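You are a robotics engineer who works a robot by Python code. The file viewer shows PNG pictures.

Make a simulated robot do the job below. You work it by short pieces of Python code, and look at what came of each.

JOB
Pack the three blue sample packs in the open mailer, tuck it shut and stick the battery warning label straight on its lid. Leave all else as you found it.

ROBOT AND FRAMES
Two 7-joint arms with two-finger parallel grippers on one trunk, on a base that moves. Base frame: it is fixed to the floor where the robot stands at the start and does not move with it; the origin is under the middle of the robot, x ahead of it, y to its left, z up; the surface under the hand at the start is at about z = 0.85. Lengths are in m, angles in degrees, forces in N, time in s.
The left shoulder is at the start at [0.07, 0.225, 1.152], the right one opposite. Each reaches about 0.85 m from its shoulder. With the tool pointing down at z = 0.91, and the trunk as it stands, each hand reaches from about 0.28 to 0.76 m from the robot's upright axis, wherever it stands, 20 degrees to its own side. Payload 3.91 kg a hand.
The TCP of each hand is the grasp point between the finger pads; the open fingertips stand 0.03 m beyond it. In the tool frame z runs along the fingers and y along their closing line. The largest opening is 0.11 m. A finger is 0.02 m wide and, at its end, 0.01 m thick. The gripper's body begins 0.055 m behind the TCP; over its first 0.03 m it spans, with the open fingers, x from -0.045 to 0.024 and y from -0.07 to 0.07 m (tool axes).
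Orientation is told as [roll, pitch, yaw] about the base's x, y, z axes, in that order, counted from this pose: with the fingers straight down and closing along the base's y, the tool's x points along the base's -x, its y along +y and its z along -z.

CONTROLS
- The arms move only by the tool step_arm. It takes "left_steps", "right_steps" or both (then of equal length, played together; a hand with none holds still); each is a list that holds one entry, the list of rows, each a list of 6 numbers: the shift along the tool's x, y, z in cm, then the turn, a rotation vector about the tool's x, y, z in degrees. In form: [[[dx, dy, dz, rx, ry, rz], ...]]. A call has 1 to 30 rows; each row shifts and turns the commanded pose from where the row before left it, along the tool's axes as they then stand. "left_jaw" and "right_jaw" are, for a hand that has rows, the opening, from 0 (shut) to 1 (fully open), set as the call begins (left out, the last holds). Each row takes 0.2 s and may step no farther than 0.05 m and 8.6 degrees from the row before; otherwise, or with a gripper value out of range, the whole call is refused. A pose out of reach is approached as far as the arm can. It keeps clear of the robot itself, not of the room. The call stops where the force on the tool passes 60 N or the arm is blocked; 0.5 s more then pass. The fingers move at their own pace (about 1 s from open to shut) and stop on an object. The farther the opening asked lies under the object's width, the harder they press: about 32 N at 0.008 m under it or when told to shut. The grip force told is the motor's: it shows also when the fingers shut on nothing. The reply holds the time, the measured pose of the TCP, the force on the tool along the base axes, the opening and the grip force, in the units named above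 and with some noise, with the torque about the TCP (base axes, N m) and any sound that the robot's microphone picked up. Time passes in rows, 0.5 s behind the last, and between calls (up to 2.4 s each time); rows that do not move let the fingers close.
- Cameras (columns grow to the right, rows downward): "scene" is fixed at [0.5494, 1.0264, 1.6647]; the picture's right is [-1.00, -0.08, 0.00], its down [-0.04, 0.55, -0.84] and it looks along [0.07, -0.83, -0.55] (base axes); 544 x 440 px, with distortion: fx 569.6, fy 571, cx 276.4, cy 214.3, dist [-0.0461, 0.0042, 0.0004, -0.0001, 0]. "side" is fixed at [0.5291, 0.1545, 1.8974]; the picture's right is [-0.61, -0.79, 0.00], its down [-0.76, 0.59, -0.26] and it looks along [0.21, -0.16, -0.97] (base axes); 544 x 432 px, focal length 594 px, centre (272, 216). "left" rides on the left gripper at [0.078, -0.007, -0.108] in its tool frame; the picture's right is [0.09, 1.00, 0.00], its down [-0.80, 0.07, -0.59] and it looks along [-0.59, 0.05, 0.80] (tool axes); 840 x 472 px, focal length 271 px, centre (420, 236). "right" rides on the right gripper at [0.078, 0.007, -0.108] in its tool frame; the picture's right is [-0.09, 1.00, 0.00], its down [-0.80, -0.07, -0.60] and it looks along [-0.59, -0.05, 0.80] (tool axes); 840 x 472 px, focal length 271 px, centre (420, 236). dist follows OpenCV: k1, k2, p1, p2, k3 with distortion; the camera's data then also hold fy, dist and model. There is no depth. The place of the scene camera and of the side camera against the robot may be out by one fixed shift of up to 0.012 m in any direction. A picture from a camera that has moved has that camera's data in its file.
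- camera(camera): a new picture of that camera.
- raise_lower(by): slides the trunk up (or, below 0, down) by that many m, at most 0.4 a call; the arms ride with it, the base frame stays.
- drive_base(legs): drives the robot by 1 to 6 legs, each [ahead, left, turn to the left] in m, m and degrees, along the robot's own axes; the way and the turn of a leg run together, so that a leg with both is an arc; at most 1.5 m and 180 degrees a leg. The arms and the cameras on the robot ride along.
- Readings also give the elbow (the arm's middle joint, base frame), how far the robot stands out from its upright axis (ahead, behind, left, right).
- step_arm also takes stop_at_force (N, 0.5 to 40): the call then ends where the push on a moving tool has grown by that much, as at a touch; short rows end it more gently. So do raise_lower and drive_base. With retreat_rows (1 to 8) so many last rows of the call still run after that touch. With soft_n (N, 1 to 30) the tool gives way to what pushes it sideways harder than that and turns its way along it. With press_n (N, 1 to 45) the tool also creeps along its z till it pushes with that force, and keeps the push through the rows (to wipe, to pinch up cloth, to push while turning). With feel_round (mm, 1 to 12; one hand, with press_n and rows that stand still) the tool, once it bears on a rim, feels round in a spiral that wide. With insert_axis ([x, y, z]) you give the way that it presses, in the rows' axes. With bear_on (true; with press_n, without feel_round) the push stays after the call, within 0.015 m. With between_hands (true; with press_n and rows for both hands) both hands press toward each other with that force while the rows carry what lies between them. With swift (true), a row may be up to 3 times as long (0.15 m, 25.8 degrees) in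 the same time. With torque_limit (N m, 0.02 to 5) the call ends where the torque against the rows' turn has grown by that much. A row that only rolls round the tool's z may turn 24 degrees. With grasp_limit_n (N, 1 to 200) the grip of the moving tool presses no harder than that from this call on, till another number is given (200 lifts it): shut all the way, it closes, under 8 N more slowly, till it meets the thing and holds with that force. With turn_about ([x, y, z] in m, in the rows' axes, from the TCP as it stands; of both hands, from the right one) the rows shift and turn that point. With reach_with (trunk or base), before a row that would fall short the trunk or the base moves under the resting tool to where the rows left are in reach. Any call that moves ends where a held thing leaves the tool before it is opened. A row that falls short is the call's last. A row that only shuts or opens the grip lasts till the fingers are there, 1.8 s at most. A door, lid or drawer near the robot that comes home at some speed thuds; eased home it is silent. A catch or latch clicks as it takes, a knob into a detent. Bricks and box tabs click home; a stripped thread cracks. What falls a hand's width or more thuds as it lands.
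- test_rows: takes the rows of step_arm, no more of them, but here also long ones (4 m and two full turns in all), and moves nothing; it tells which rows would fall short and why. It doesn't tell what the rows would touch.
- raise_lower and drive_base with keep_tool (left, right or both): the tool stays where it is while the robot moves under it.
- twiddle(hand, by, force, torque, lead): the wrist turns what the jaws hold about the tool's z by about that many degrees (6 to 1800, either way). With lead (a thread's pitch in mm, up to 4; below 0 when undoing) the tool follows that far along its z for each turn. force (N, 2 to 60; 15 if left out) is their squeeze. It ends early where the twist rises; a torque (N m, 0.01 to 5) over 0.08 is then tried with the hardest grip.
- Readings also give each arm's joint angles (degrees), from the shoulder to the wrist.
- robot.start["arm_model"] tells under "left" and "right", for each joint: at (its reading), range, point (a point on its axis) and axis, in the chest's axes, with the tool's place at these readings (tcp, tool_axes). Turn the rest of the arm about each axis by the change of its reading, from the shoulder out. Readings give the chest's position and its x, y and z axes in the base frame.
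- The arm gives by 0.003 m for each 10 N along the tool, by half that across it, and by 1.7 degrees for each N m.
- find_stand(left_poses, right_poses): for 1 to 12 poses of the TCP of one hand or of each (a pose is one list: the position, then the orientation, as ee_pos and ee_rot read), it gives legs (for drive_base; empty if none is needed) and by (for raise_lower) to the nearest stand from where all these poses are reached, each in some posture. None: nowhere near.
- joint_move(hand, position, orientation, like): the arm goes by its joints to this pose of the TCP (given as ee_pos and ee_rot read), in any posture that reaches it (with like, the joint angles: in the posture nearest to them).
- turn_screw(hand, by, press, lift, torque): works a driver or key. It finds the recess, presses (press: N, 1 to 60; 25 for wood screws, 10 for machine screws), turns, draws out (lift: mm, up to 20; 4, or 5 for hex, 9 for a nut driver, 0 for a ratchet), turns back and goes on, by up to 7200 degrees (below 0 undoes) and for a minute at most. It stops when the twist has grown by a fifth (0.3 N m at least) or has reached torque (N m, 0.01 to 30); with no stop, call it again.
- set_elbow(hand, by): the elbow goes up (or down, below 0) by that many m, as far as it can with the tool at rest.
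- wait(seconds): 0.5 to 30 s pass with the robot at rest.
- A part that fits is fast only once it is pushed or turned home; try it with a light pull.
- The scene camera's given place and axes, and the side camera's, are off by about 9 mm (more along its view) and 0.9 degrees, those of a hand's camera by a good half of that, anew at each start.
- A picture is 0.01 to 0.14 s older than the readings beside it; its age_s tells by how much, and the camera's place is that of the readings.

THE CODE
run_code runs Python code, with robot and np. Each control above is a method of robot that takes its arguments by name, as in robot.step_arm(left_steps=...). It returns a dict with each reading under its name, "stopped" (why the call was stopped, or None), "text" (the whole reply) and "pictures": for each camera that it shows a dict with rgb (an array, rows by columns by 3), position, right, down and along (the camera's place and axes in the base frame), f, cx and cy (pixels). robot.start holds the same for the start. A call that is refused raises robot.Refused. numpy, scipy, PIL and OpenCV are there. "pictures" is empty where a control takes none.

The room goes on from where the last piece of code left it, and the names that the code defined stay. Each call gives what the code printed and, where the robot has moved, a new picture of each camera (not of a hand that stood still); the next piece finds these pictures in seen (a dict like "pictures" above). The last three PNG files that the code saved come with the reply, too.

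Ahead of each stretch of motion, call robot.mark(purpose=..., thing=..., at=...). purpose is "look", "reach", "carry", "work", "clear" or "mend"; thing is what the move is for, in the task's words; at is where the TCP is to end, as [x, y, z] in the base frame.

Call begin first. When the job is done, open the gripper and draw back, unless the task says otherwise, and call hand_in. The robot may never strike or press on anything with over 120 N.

Request:
begin()

```text
The code runs in /workdir/runs/start0.
t: 0.0
left_ee_pos: [0.3711, 0.0593, 1.1183]
left_ee_rot: [0.1, 0.1, 0.0]
left_contact_force: [-0.4, 0.2, -0.3]
left_ft_torque: [-0.02, 0.0, 0.0]
left_opening: 0.1096
left_finger_force: 0.1
left_joint angles: [165.7, 17.1, -128.7, 116.5, -46.5, 59.1, -172.2]
left_elbow: [0.1514, 0.3, 1.4343]
right_ee_pos: [0.41, -0.3083, 1.0981]
right_ee_rot: [0.1, 0.1, 0.0]
right_contact_force: [0.4, 0.9, -0.6]
right_ft_torque: [0.02, 0.01, -0.01]
right_opening: 0.1103
right_finger_force: 0.1
right_joint angles: [-10.2, 137.8, 26.4, 113.2, -76.2, 46.3, 135.2]
right_elbow: [0.1286, -0.4186, 1.3736]
trunk travel left (down, up): [-0.647, 0.293]
robot x, y, heading: [-0.0005, -0.0003, -0.1]
stands out: [0.462, 0.265, 0.368, 0.502]
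chest position: [0.0033, -0.0023, 1.1517]
chest axes: [[1.0, 0.0, -0.0029], [0.0, 1.0, 0.001], [0.0029, -0.001, 1.0]]
at 0 s; pictures: scene, right, left, side
```

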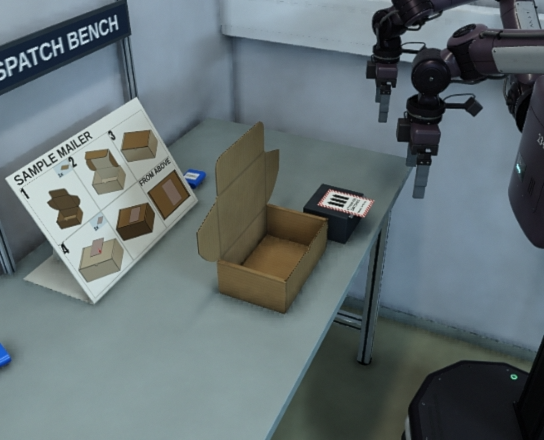

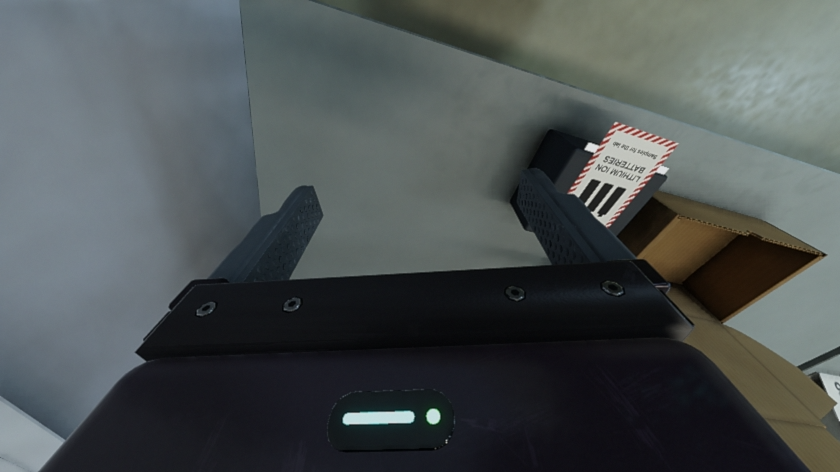

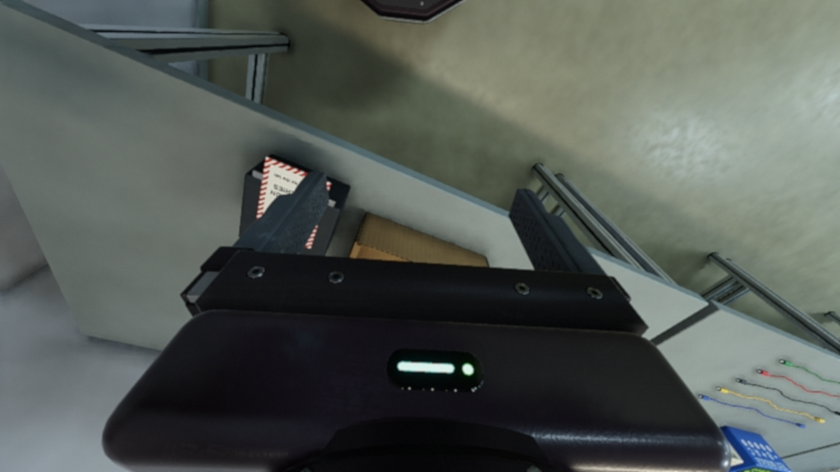

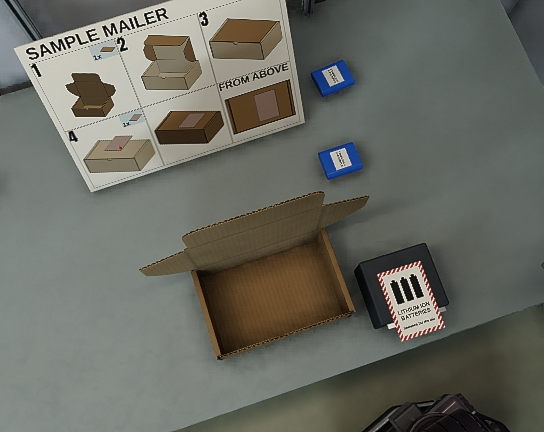

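```python
from PIL import Image
import cv2
S=robot.start
print(S.keys())
for k,p in S['pictures'].items():
    print(k,{a:(b if a!='rgb' else b.shape) for a,b in p.items()})
print(S['arm_model'])
def up(p,box,s,name):
    im=Image.fromarray(p['rgb']).crop(box); im=im.resize((int(im.width*s),int(im.height*s)),Image.LANCZOS); im.save(name)
P=S['pictures']
up(P['side'],(0,0,330,210),4,'a.png')
up(P['scene'],(0,0,544,440),2.5,'b.png')
up(P['side'],(120,160,480,380),4,'c.png')
```

```text
dict_keys(['stopped', 'text', 't', 'left_ee_pos', 'left_ee_rot', 'left_contact_force', 'left_ft_torque', 'left_opening', 'left_finger_force', 'left_joint angles', 'left_elbow', 'right_ee_pos', 'right_ee_rot', 'right_contact_force', 'right_ft_torque', 'right_opening', 'right_finger_force', 'right_joint angles', 'right_elbow', 'trunk travel left (down, up)', 'robot x, y, heading', 'stands out', 'chest position', 'chest axes', 'pictures', 'arm_model'])
scene {'position': array([0.5494, 1.0264, 1.6647]), 'right': array([-0.9969, -0.0788,  0.    ]), 'down': array([-0.0432,  0.5469, -0.8361]), 'along': array([ 0.0659, -0.8335, -0.5486]), 'f': 569.6, 'cx': 276.4, 'cy': 214.3, 'fy': 571.0, 'dist': array([-0.0461,  0.0042,  0.0004, -0.0001,  0.    ]), 'model': 'radial', 'age_s': 0.02, 'rgb': (440, 544, 3)}
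right {'position': array([ 0.33  , -0.2996,  1.206 ]), 'right': array([8.95e-02, 9.96e-01, 5.00e-04]), 'down': array([ 0.8007, -0.0722,  0.5948]), 'along': array([ 0.5924, -0.0528, -0.8039]), 'f': 270.8, 'cx': 420.0, 'cy': 236.0, 'age_s': 0.039, 'rgb': (472, 840, 3)}
left {'position': array([0.2935, 0.0531, 1.2277]), 'right': array([-0.0862,  0.9963,  0.0013]), 'down': array([0.8012, 0.0685, 0.5945]), 'along': array([ 0.5922,  0.0522, -0.8041]), 'f': 270.8, 'cx': 420.0, 'cy': 236.0, 'age_s': 0.038, 'rgb': (472, 840, 3)}
side {'position': array([0.5291, 0.1545, 1.8974]), 'right': array([-0.6117, -0.7911,  0.    ]), 'down': array([-0.7636,  0.5905, -0.2613]), 'along': array([ 0.2067, -0.1598, -0.9653]), 'f': 593.5, 'cx': 272.0, 'cy': 216.0, 'age_s': 0.042, 'rgb': (432, 544, 3)}
{'left': {'at': [165.72, 17.09, -128.75, 116.51, -46.48, 59.12, -172.21], 'range': [[-66.0, 170.0], [-23.0, 147.0], [-147.0, 147.0], [2.0, 144.0], [-84.0, 84.0], [-115.0, 115.0], [-172.0, 172.0]], 'point': [[0.0666, 0.1562, 0.0002], [0.0666, 0.2262, 0.0002], [0.0876, 0.2527, 0.0836], [0.1498, 0.2997, 0.2796], [0.2993, 0.0707, 0.1969], [0.3632, 0.062, 0.1587], [0.3635, 0.062, 0.1037]], 'axis': [[0.0, -1.0, 0.001], [-0.9698, 0.0002, 0.2438], [-0.233, -0.2949, -0.9267], [0.7115, 0.5979, -0.3691], [-0.5044, 0.0689, -0.8607], [0.1352, 0.9908, 0.0], [-0.0048, 0.0007, 1.0]], 'slides': [False, False, False, False, False, False, False], 'tcp': [0.3642, 0.0619, -0.0313], 'tool_axes': [[-1.0, -0.0004, -0.0048], [-0.0004, 1.0, -0.0007], [0.0048, -0.0007, -1.0]]}, 'right': {'at': [-10.16, 137.83, 26.41, 113.22, -76.25, 46.3, 135.18], 'range': [[-66.0, 170.0], [-23.0, 147.0], [-147.0, 147.0], [2.0, 144.0], [-84.0, 84.0], [-115.0, 115.0], [-172.0, 172.0]], 'point': [[0.0666, -0.1538, 0.0005], [0.0666, -0.2238, 0.0006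], [0.0782, -0.2842, 0.0664], [0.1238, -0.4184, 0.2226], [0.3637, -0.2664, 0.1912], [0.4024, -0.3047, 0.1397], [0.4027, -0.3048, 0.0847]], 'axis': [[0.0, -1.0, 0.001], [-0.9848, 0.0002, 0.1734], [0.1285, -0.6706, 0.7306], [-0.3337, 0.6645, 0.6687], [0.4863, -0.4863, 0.726], [0.7051, 0.7091, 0.0027], [0.005, -0.0011, -1.0]], 'slides': [False, False, False, False, False, False, False], 'tcp': [0.4034, -0.3049, -0.0503], 'tool_axes': [[-1.0, 0.0003, -0.005], [0.0003, 1.0, -0.0011], [0.005, -0.0011, -1.0]]}}
at 0 s; pictures: a.png, b.png, c.png
```

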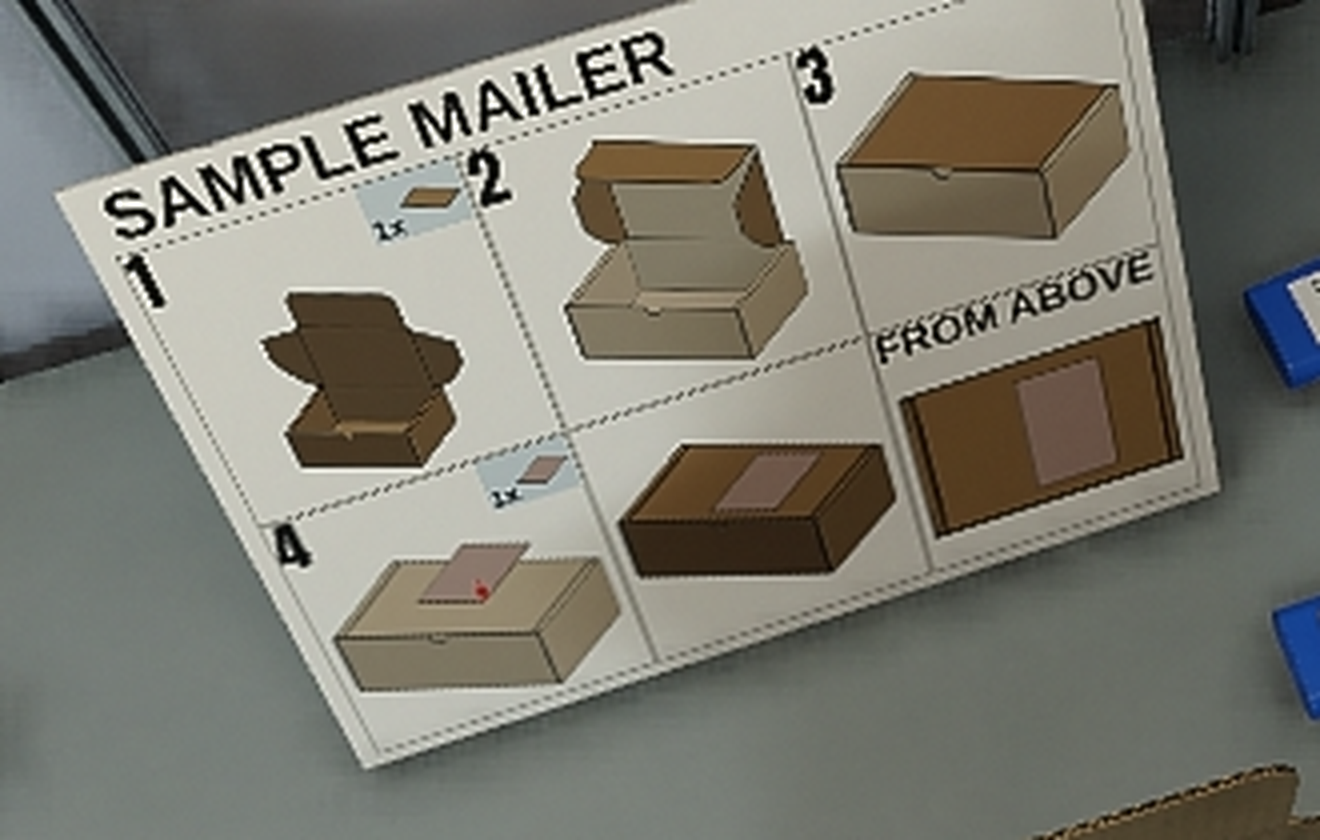

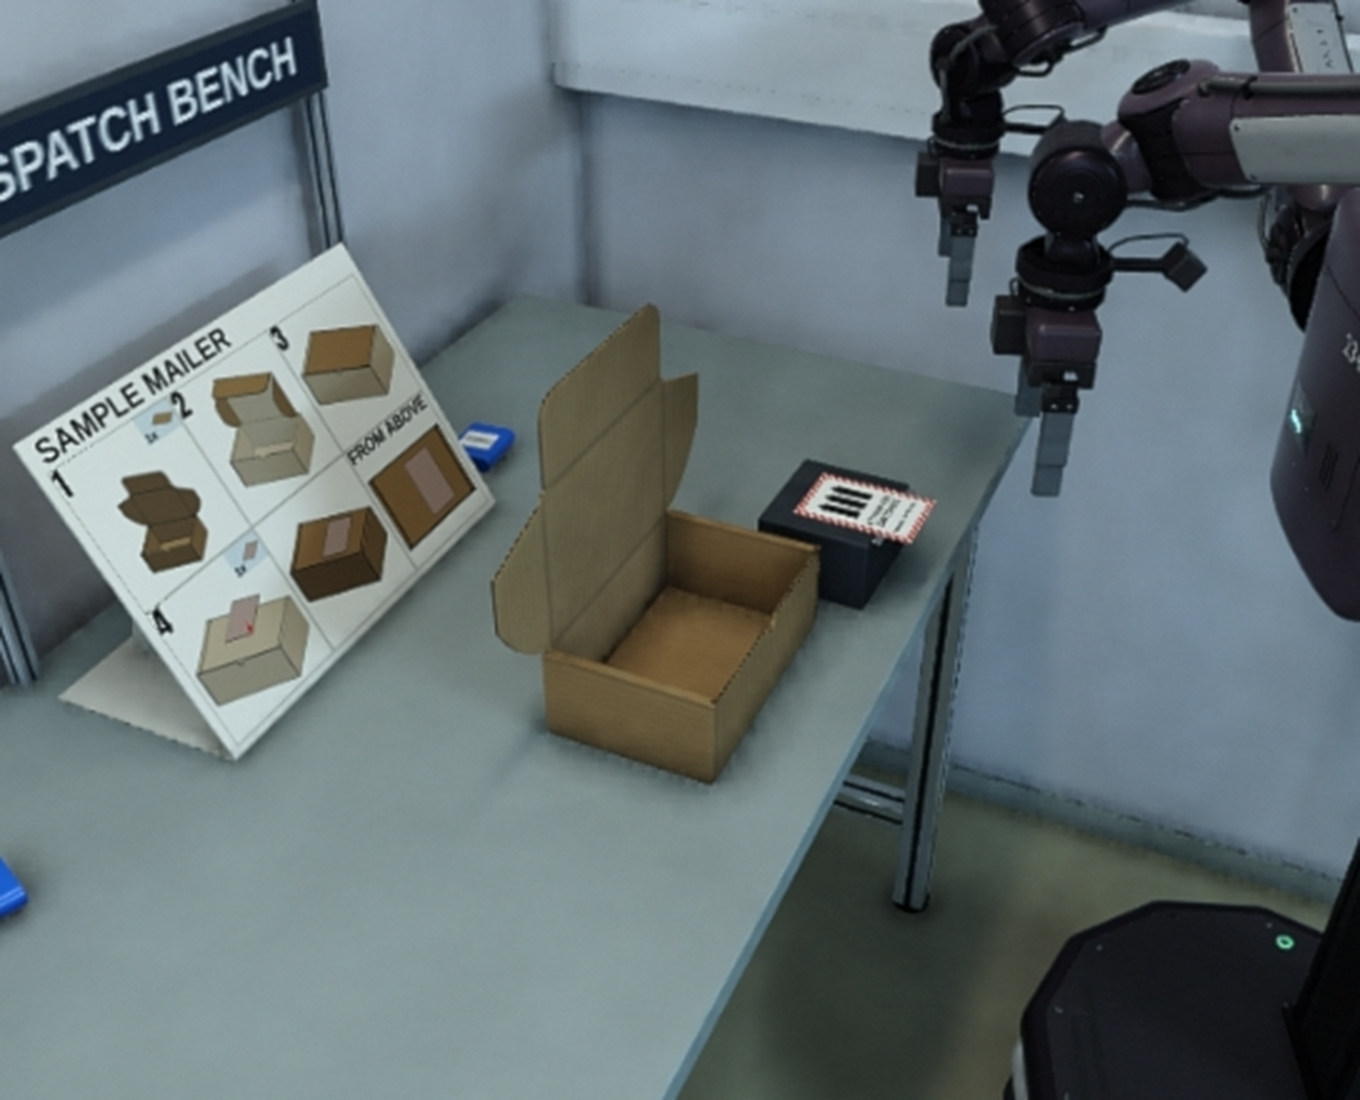

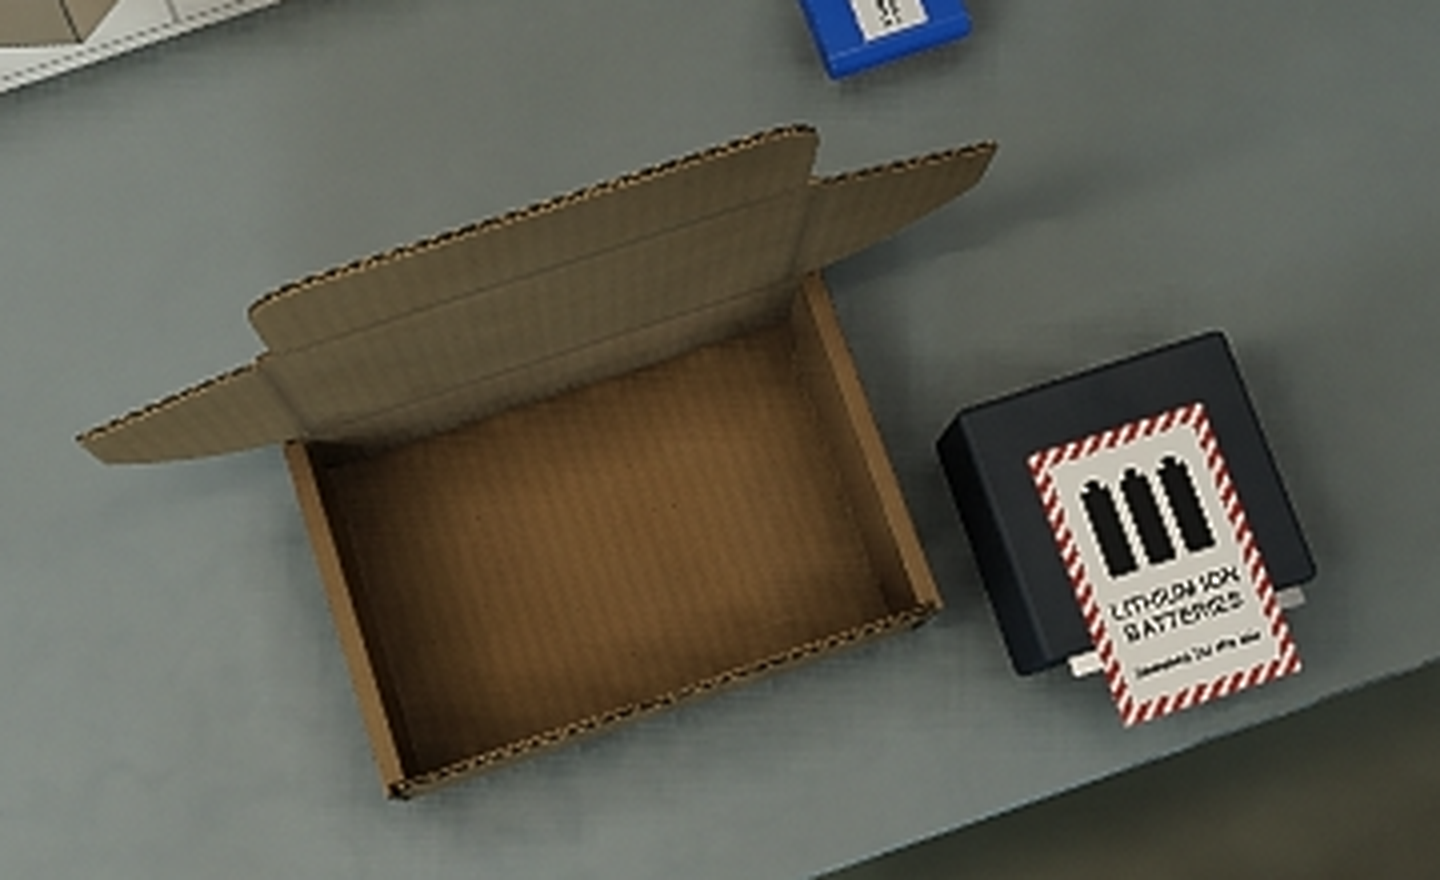

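```python
np.set_printoptions(precision=4,suppress=True,linewidth=160)
def ray(p,u,v):
    fy=p.get('fy',p['f'])
    x=(u-p['cx'])/p['f']; y=(v-p['cy'])/fy
    if 'dist' in p and p['dist'] is not None:
        K=np.array([[p['f'],0,p['cx']],[0,fy,p['cy']],[0,0,1]])
        q=cv2.undistortPoints(np.array([[[u,v]]],float),K,np.array(p['dist'],float))[0,0]; x,y=q
    d=x*np.array(p['right'])+y*np.array(p['down'])+np.array(p['along'])
    return np.array(p['position'],float),d/np.linalg.norm(d)
def onz(p,u,v,z):
    o,d=ray(p,u,v); return o+d*(z-o[2])/d[2]
def proj(p,X):
    X=np.atleast_2d(X)-np.array(p['position'])
    c=np.stack([X@p['right'],X@p['down'],X@p['along']],1)
    x=c[:,0]/c[:,2]; y=c[:,1]/c[:,2]
    if 'dist' in p and p['dist'] is not None:
        k1,k2,p1,p2,k3=p['dist']; r=x*x+y*y; g=1+k1*r+k2*r*r+k3*r**3
        x,y=x*g+2*p1*x*y+p2*(r+2*x*x), y*g+p1*(r+2*y*y)+2*p2*x*y
    return np.stack([p['f']*x+p['cx'],p.get('fy',p['f'])*y+p['cy']],1)
def tri(*obs):
    A=np.zeros((3,3));b=np.zeros(3);R=[]
    for p,u,v in obs:
        o,d=ray(p,u,v);M=np.eye(3)-np.outer(d,d);A+=M;b+=M@o;R.append((o,M))
    X=np.linalg.solve(A,b)
    return X,[round(float(np.linalg.norm(M@(X-o))),4) for o,M in R]
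def avg(cam,n=6):
    ims=[]
    for i in range(n):
        r=robot.camera(camera=cam); p=r['pictures'][cam]; ims.append(p['rgb'].astype(float))
    p=dict(p); p['rgb']=np.clip(np.mean(ims,0),0,255).astype(np.uint8); return p
from PIL import ImageDraw
def grid(p,box,s,name,step=10,pts=None,lines=None,gam=1.0):
    a=p['rgb']
    if gam!=1.0: a=(255*(a/255.)**gam).astype(np.uint8)
    im=Image.fromarray(a).crop(box); im=im.resize((int(im.width*s),int(im.height*s)),Image.BICUBIC)
    d=ImageDraw.Draw(im)
    if step:
      for u in range((box[0]+step-1)//step*step,box[2],step):
        x=(u-box[0]+.5)*s; d.line([(x,0),(x,6)],fill=(255,255,0)); d.text((x+2,6),str(u),fill=(255,255,0))
        for v in range((box[1]+step-1)//step*step,box[3],step):
            y=(v-box[1]+.5)*s; d.point([(x,y),(x+1,y),(x,y+1),(x+1,y+1)],fill=(0,255,255))
      for v in range((box[1]+step-1)//step*step,box[3],step):
        y=(v-box[1]+.5)*s; d.line([(0,y),(6,y)],fill=(255,255,0)); d.text((8,y-5),str(v),fill=(255,255,0))
    T=lambda q:((q[0]-box[0]+.5)*s,(q[1]-box[1]+.5)*s)
    if pts is not None:
        for q in proj(p,pts):
            x,y=T(q); d.ellipse([x-3,y-3,x+3,y+3],outline=(255,0,255))
    if lines is not None:
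        for L in lines:
            d.line([T(q) for q in proj(p,np.array(L))],fill=(0,255,0))
    im.save(name)
P0={c:avg(c) for c in ['scene','side','left','right']}
print(robot.camera(camera='side')['text'])
grid(P0['scene'],(180,110,390,320),6,'a.png')
grid(P0['side'],(130,180,380,370),6,'b.png')
grid(P0['right'],(500,100,840,440),4,'c.png',step=20)
```

```text
taken
at 0 s; pictures: a.png, b.png, c.png
```

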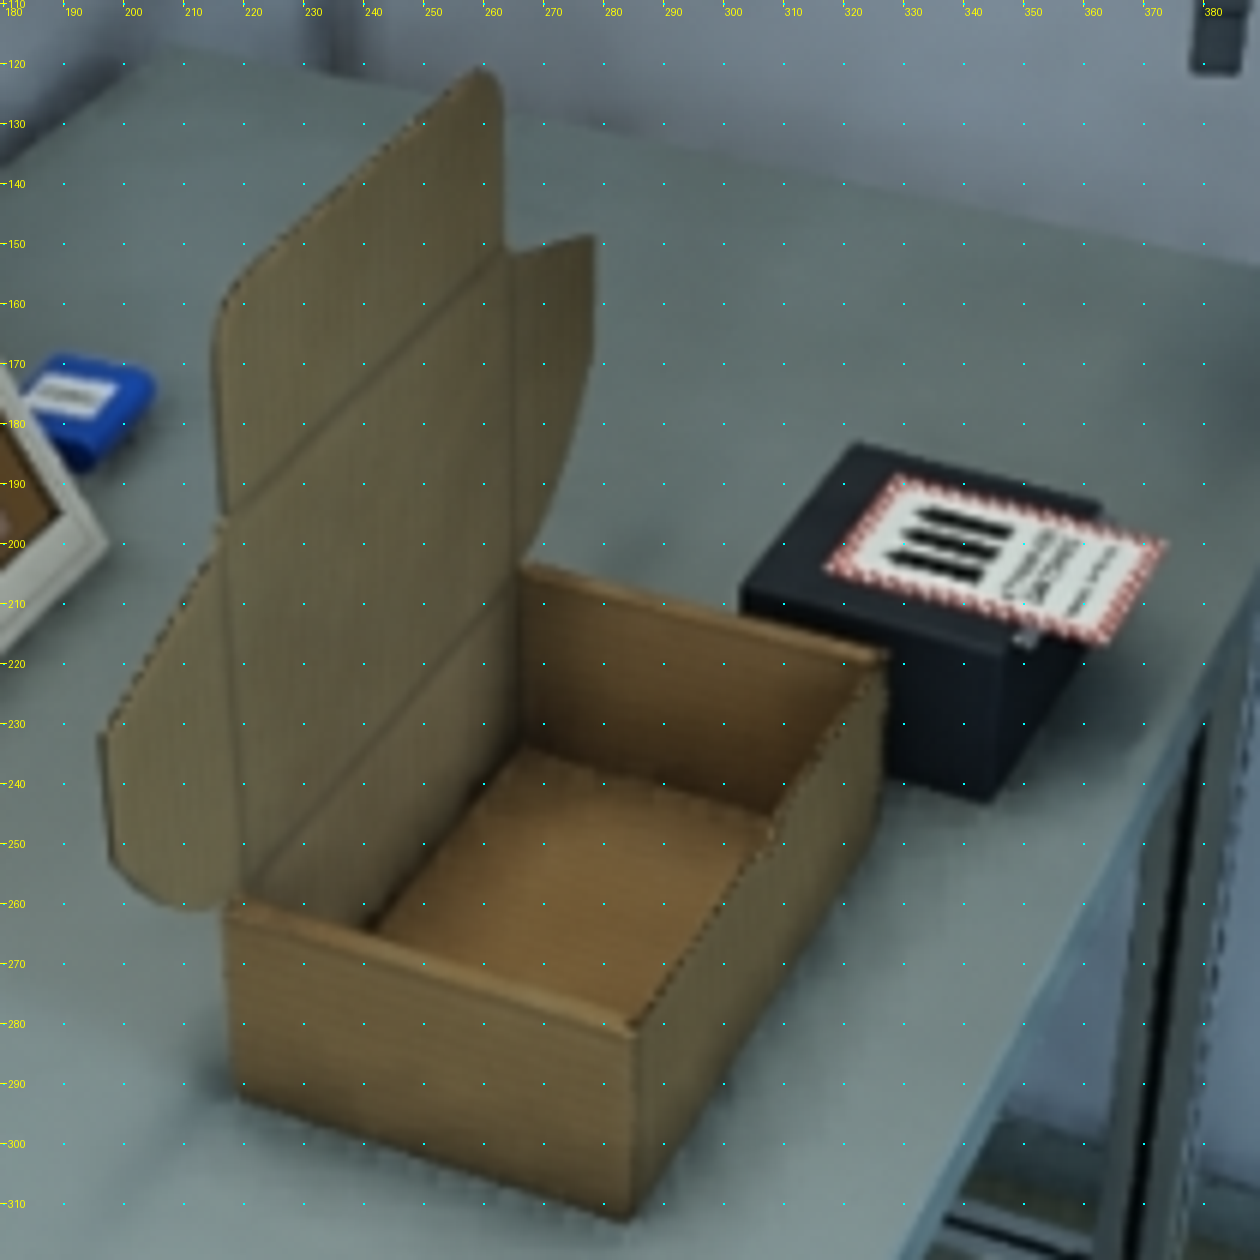

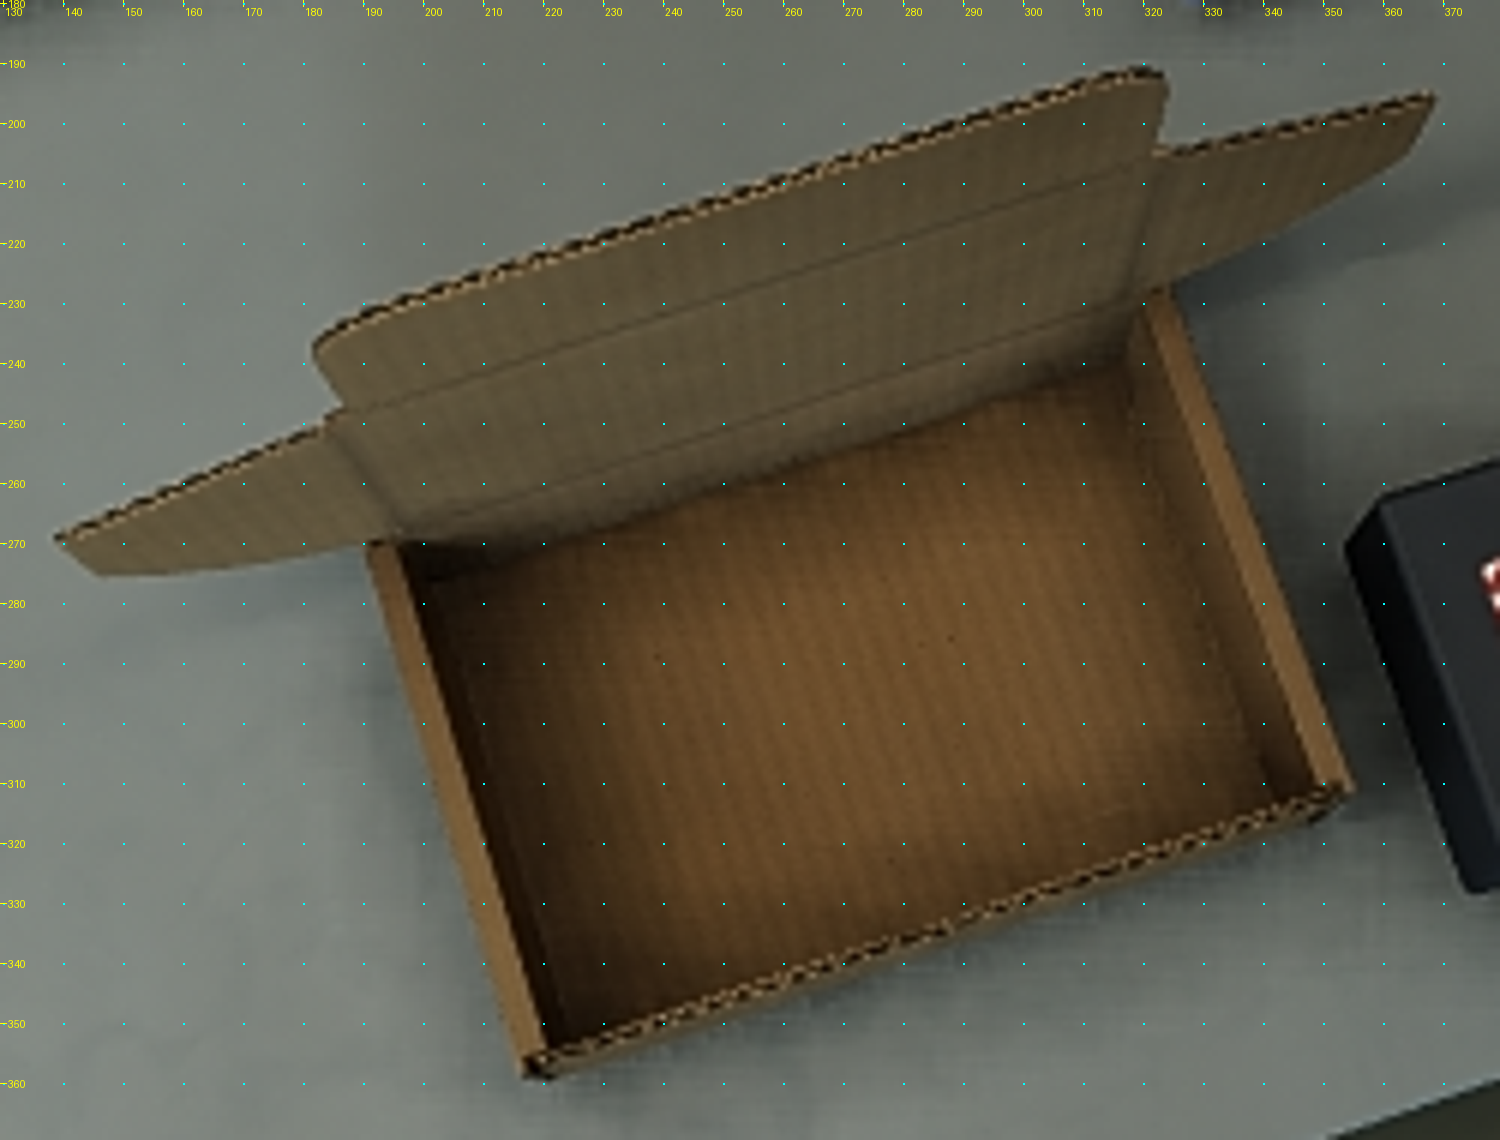

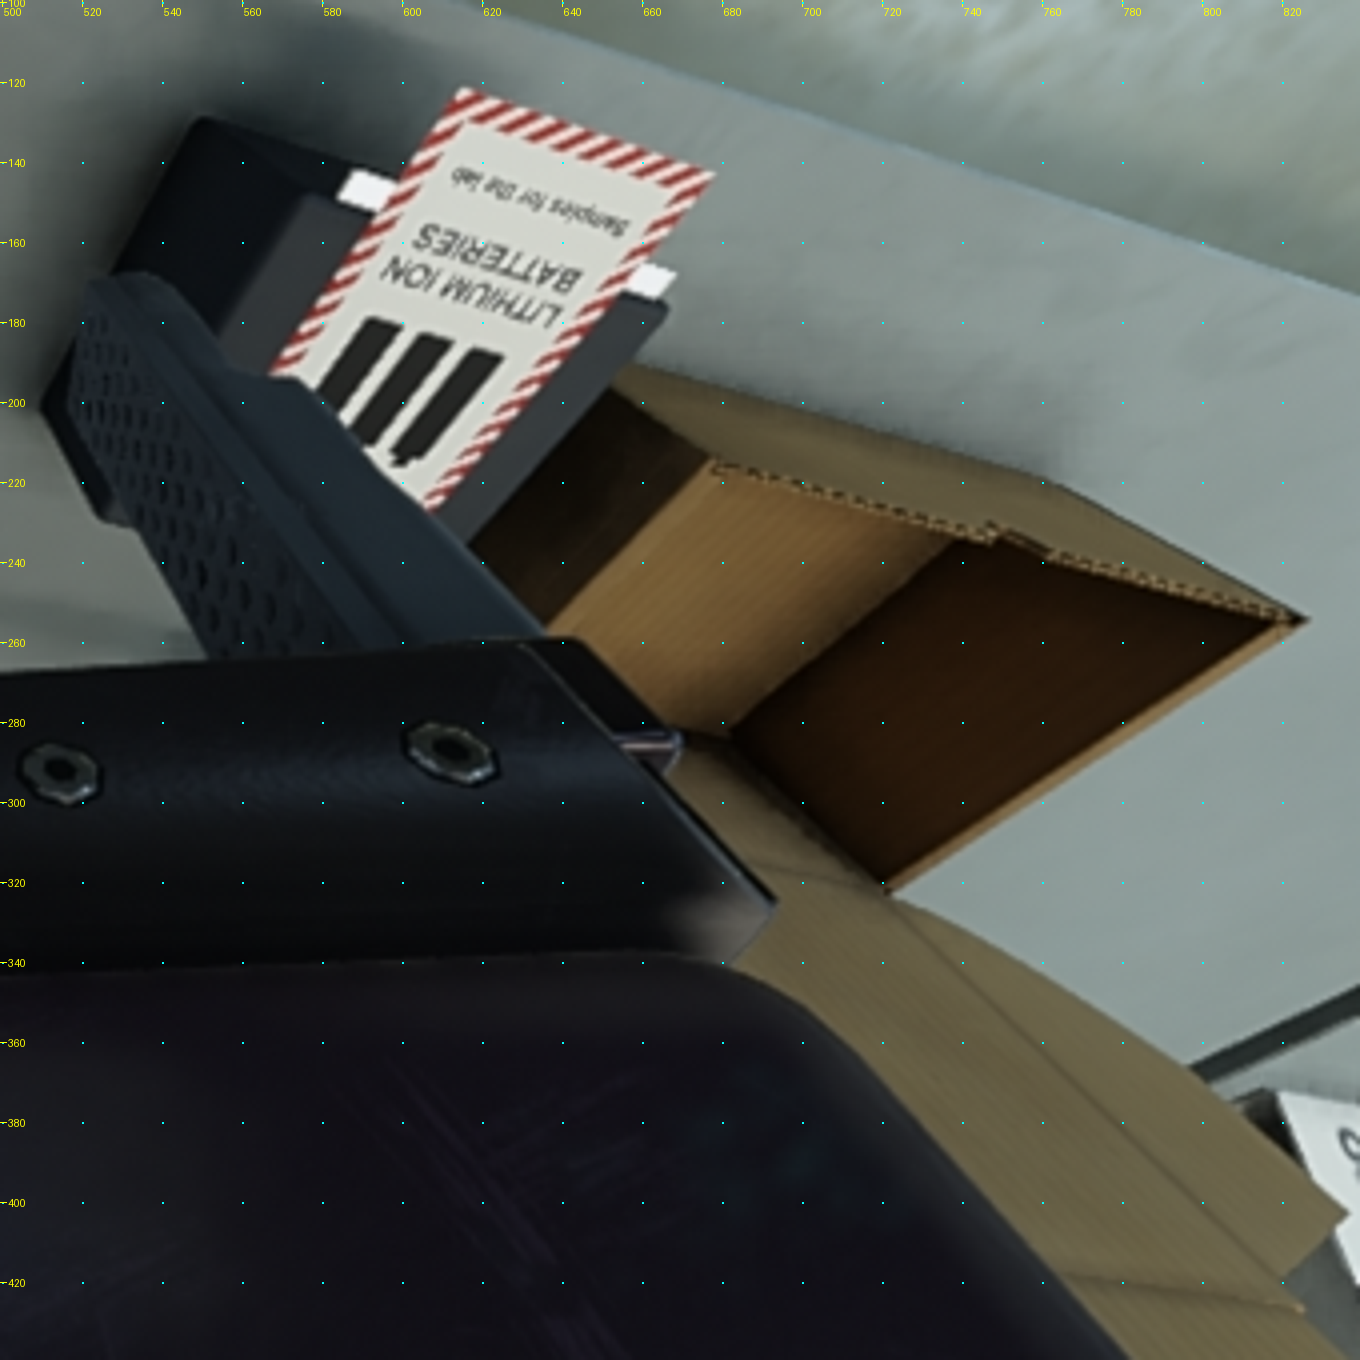

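```python
grid(P0['left'],(220,140,520,290),5,'a.png',gam=0.8)
grid(P0['side'],(340,230,470,350),9,'b.png',gam=0.8)
grid(P0['side'],(280,45,400,195),8,'c.png',gam=0.8)
```

```text
at 0 s; pictures: a.png, b.png, c.png
```

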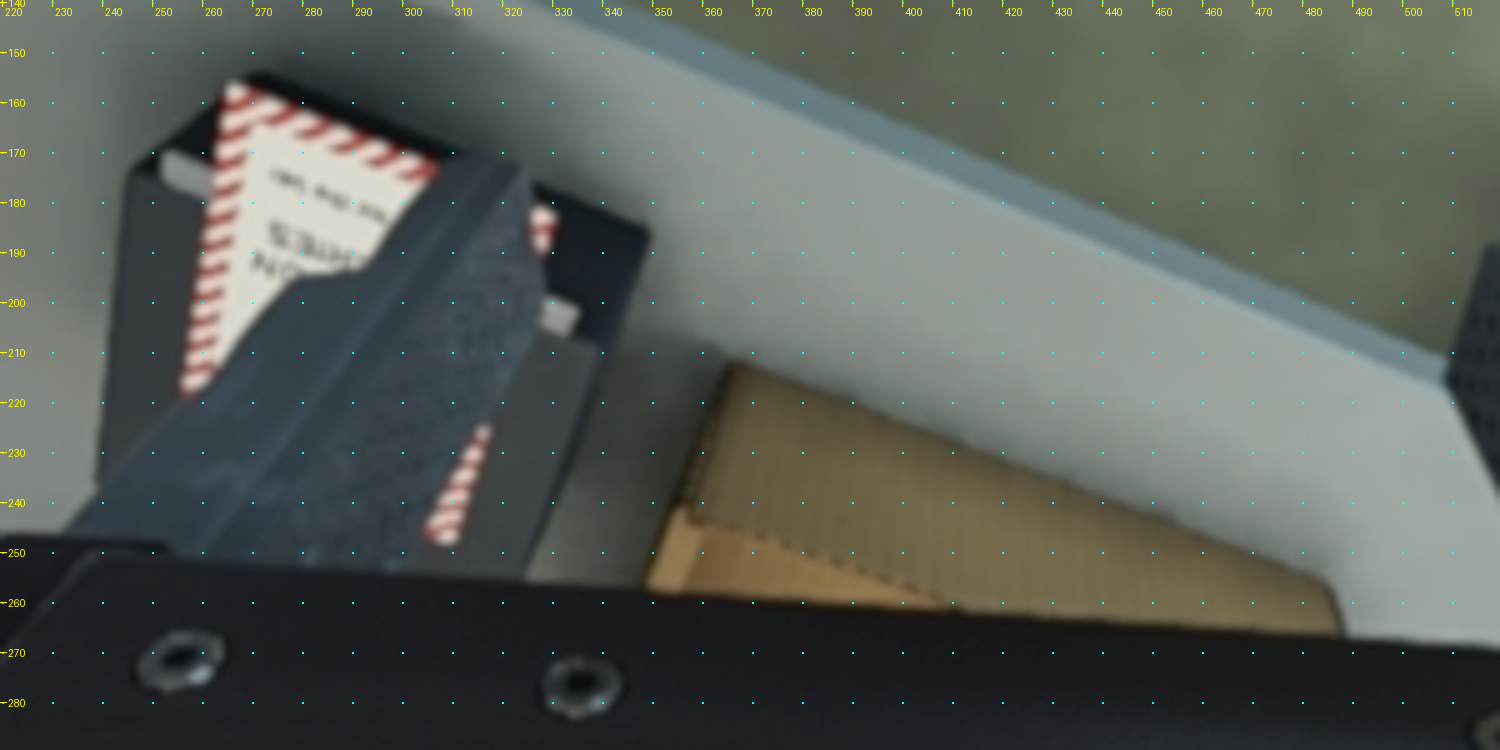

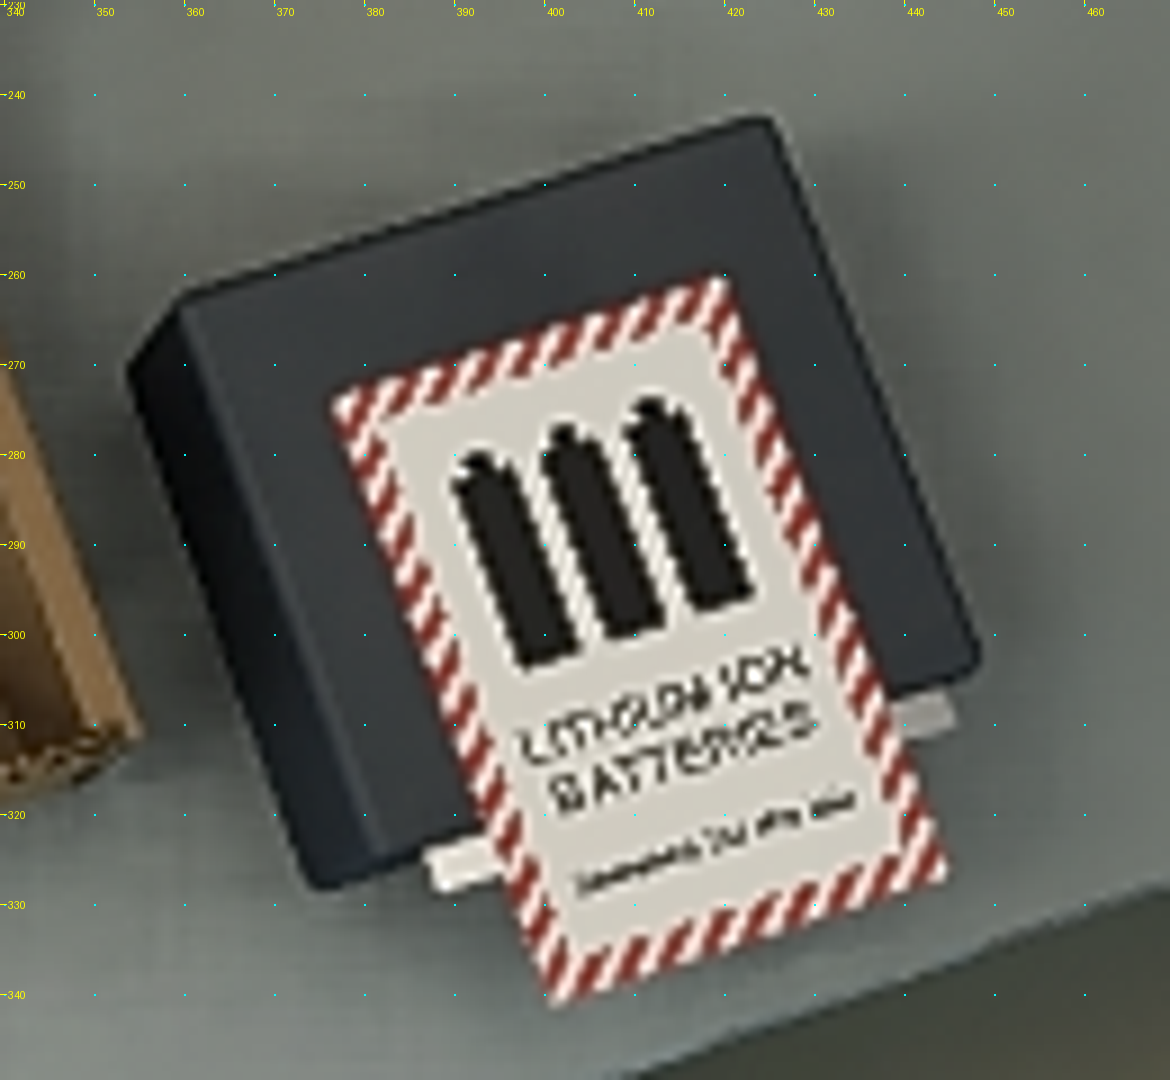

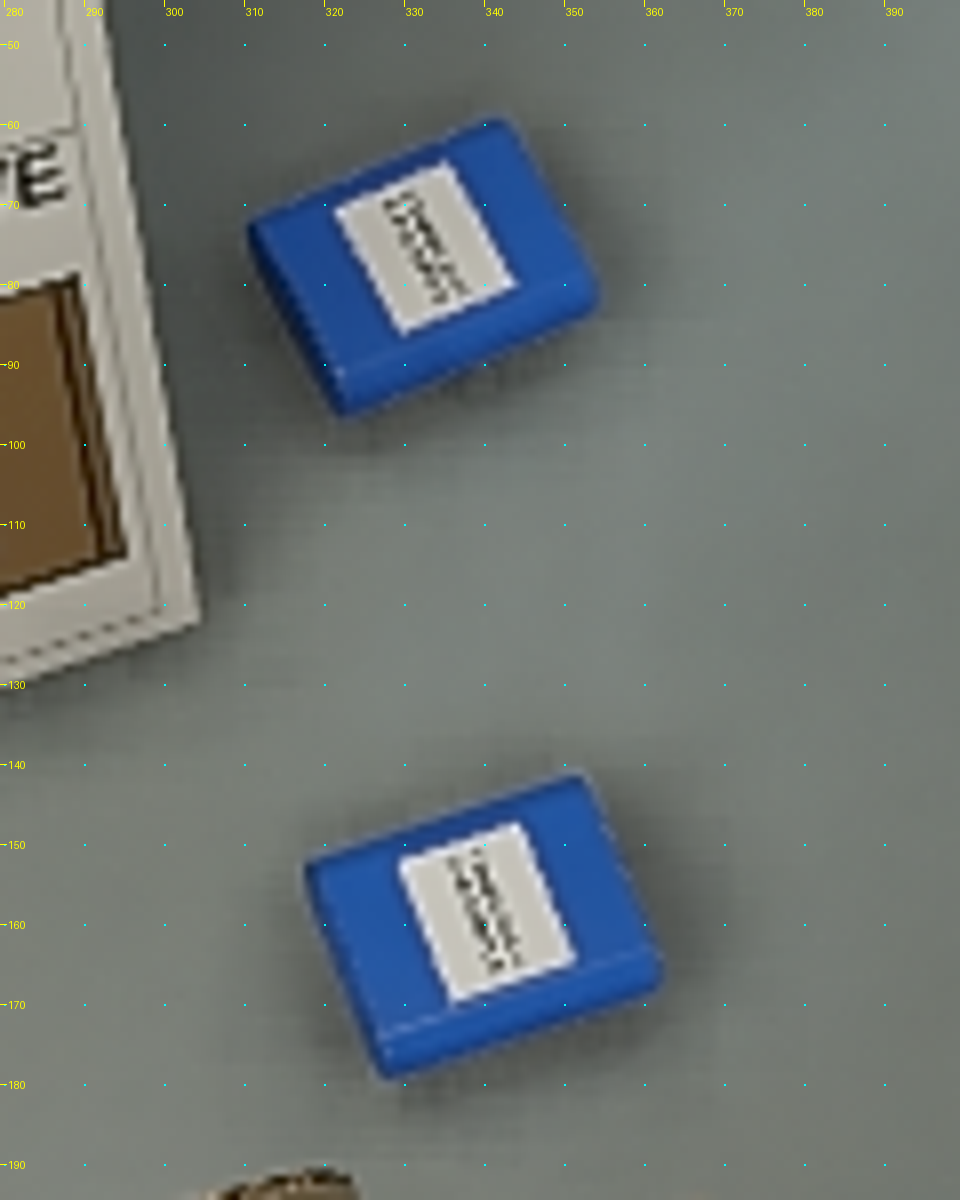

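```python
grid(P0['left'],(660,330,840,472),7,'a.png',gam=0.8)
grid(P0['scene'],(0,320,80,390),12,'b.png',gam=0.8)
grid(P0['scene'],(350,20,500,210),7,'c.png',gam=0.6)
```

```text
at 0 s; pictures: a.png, b.png, c.png
```

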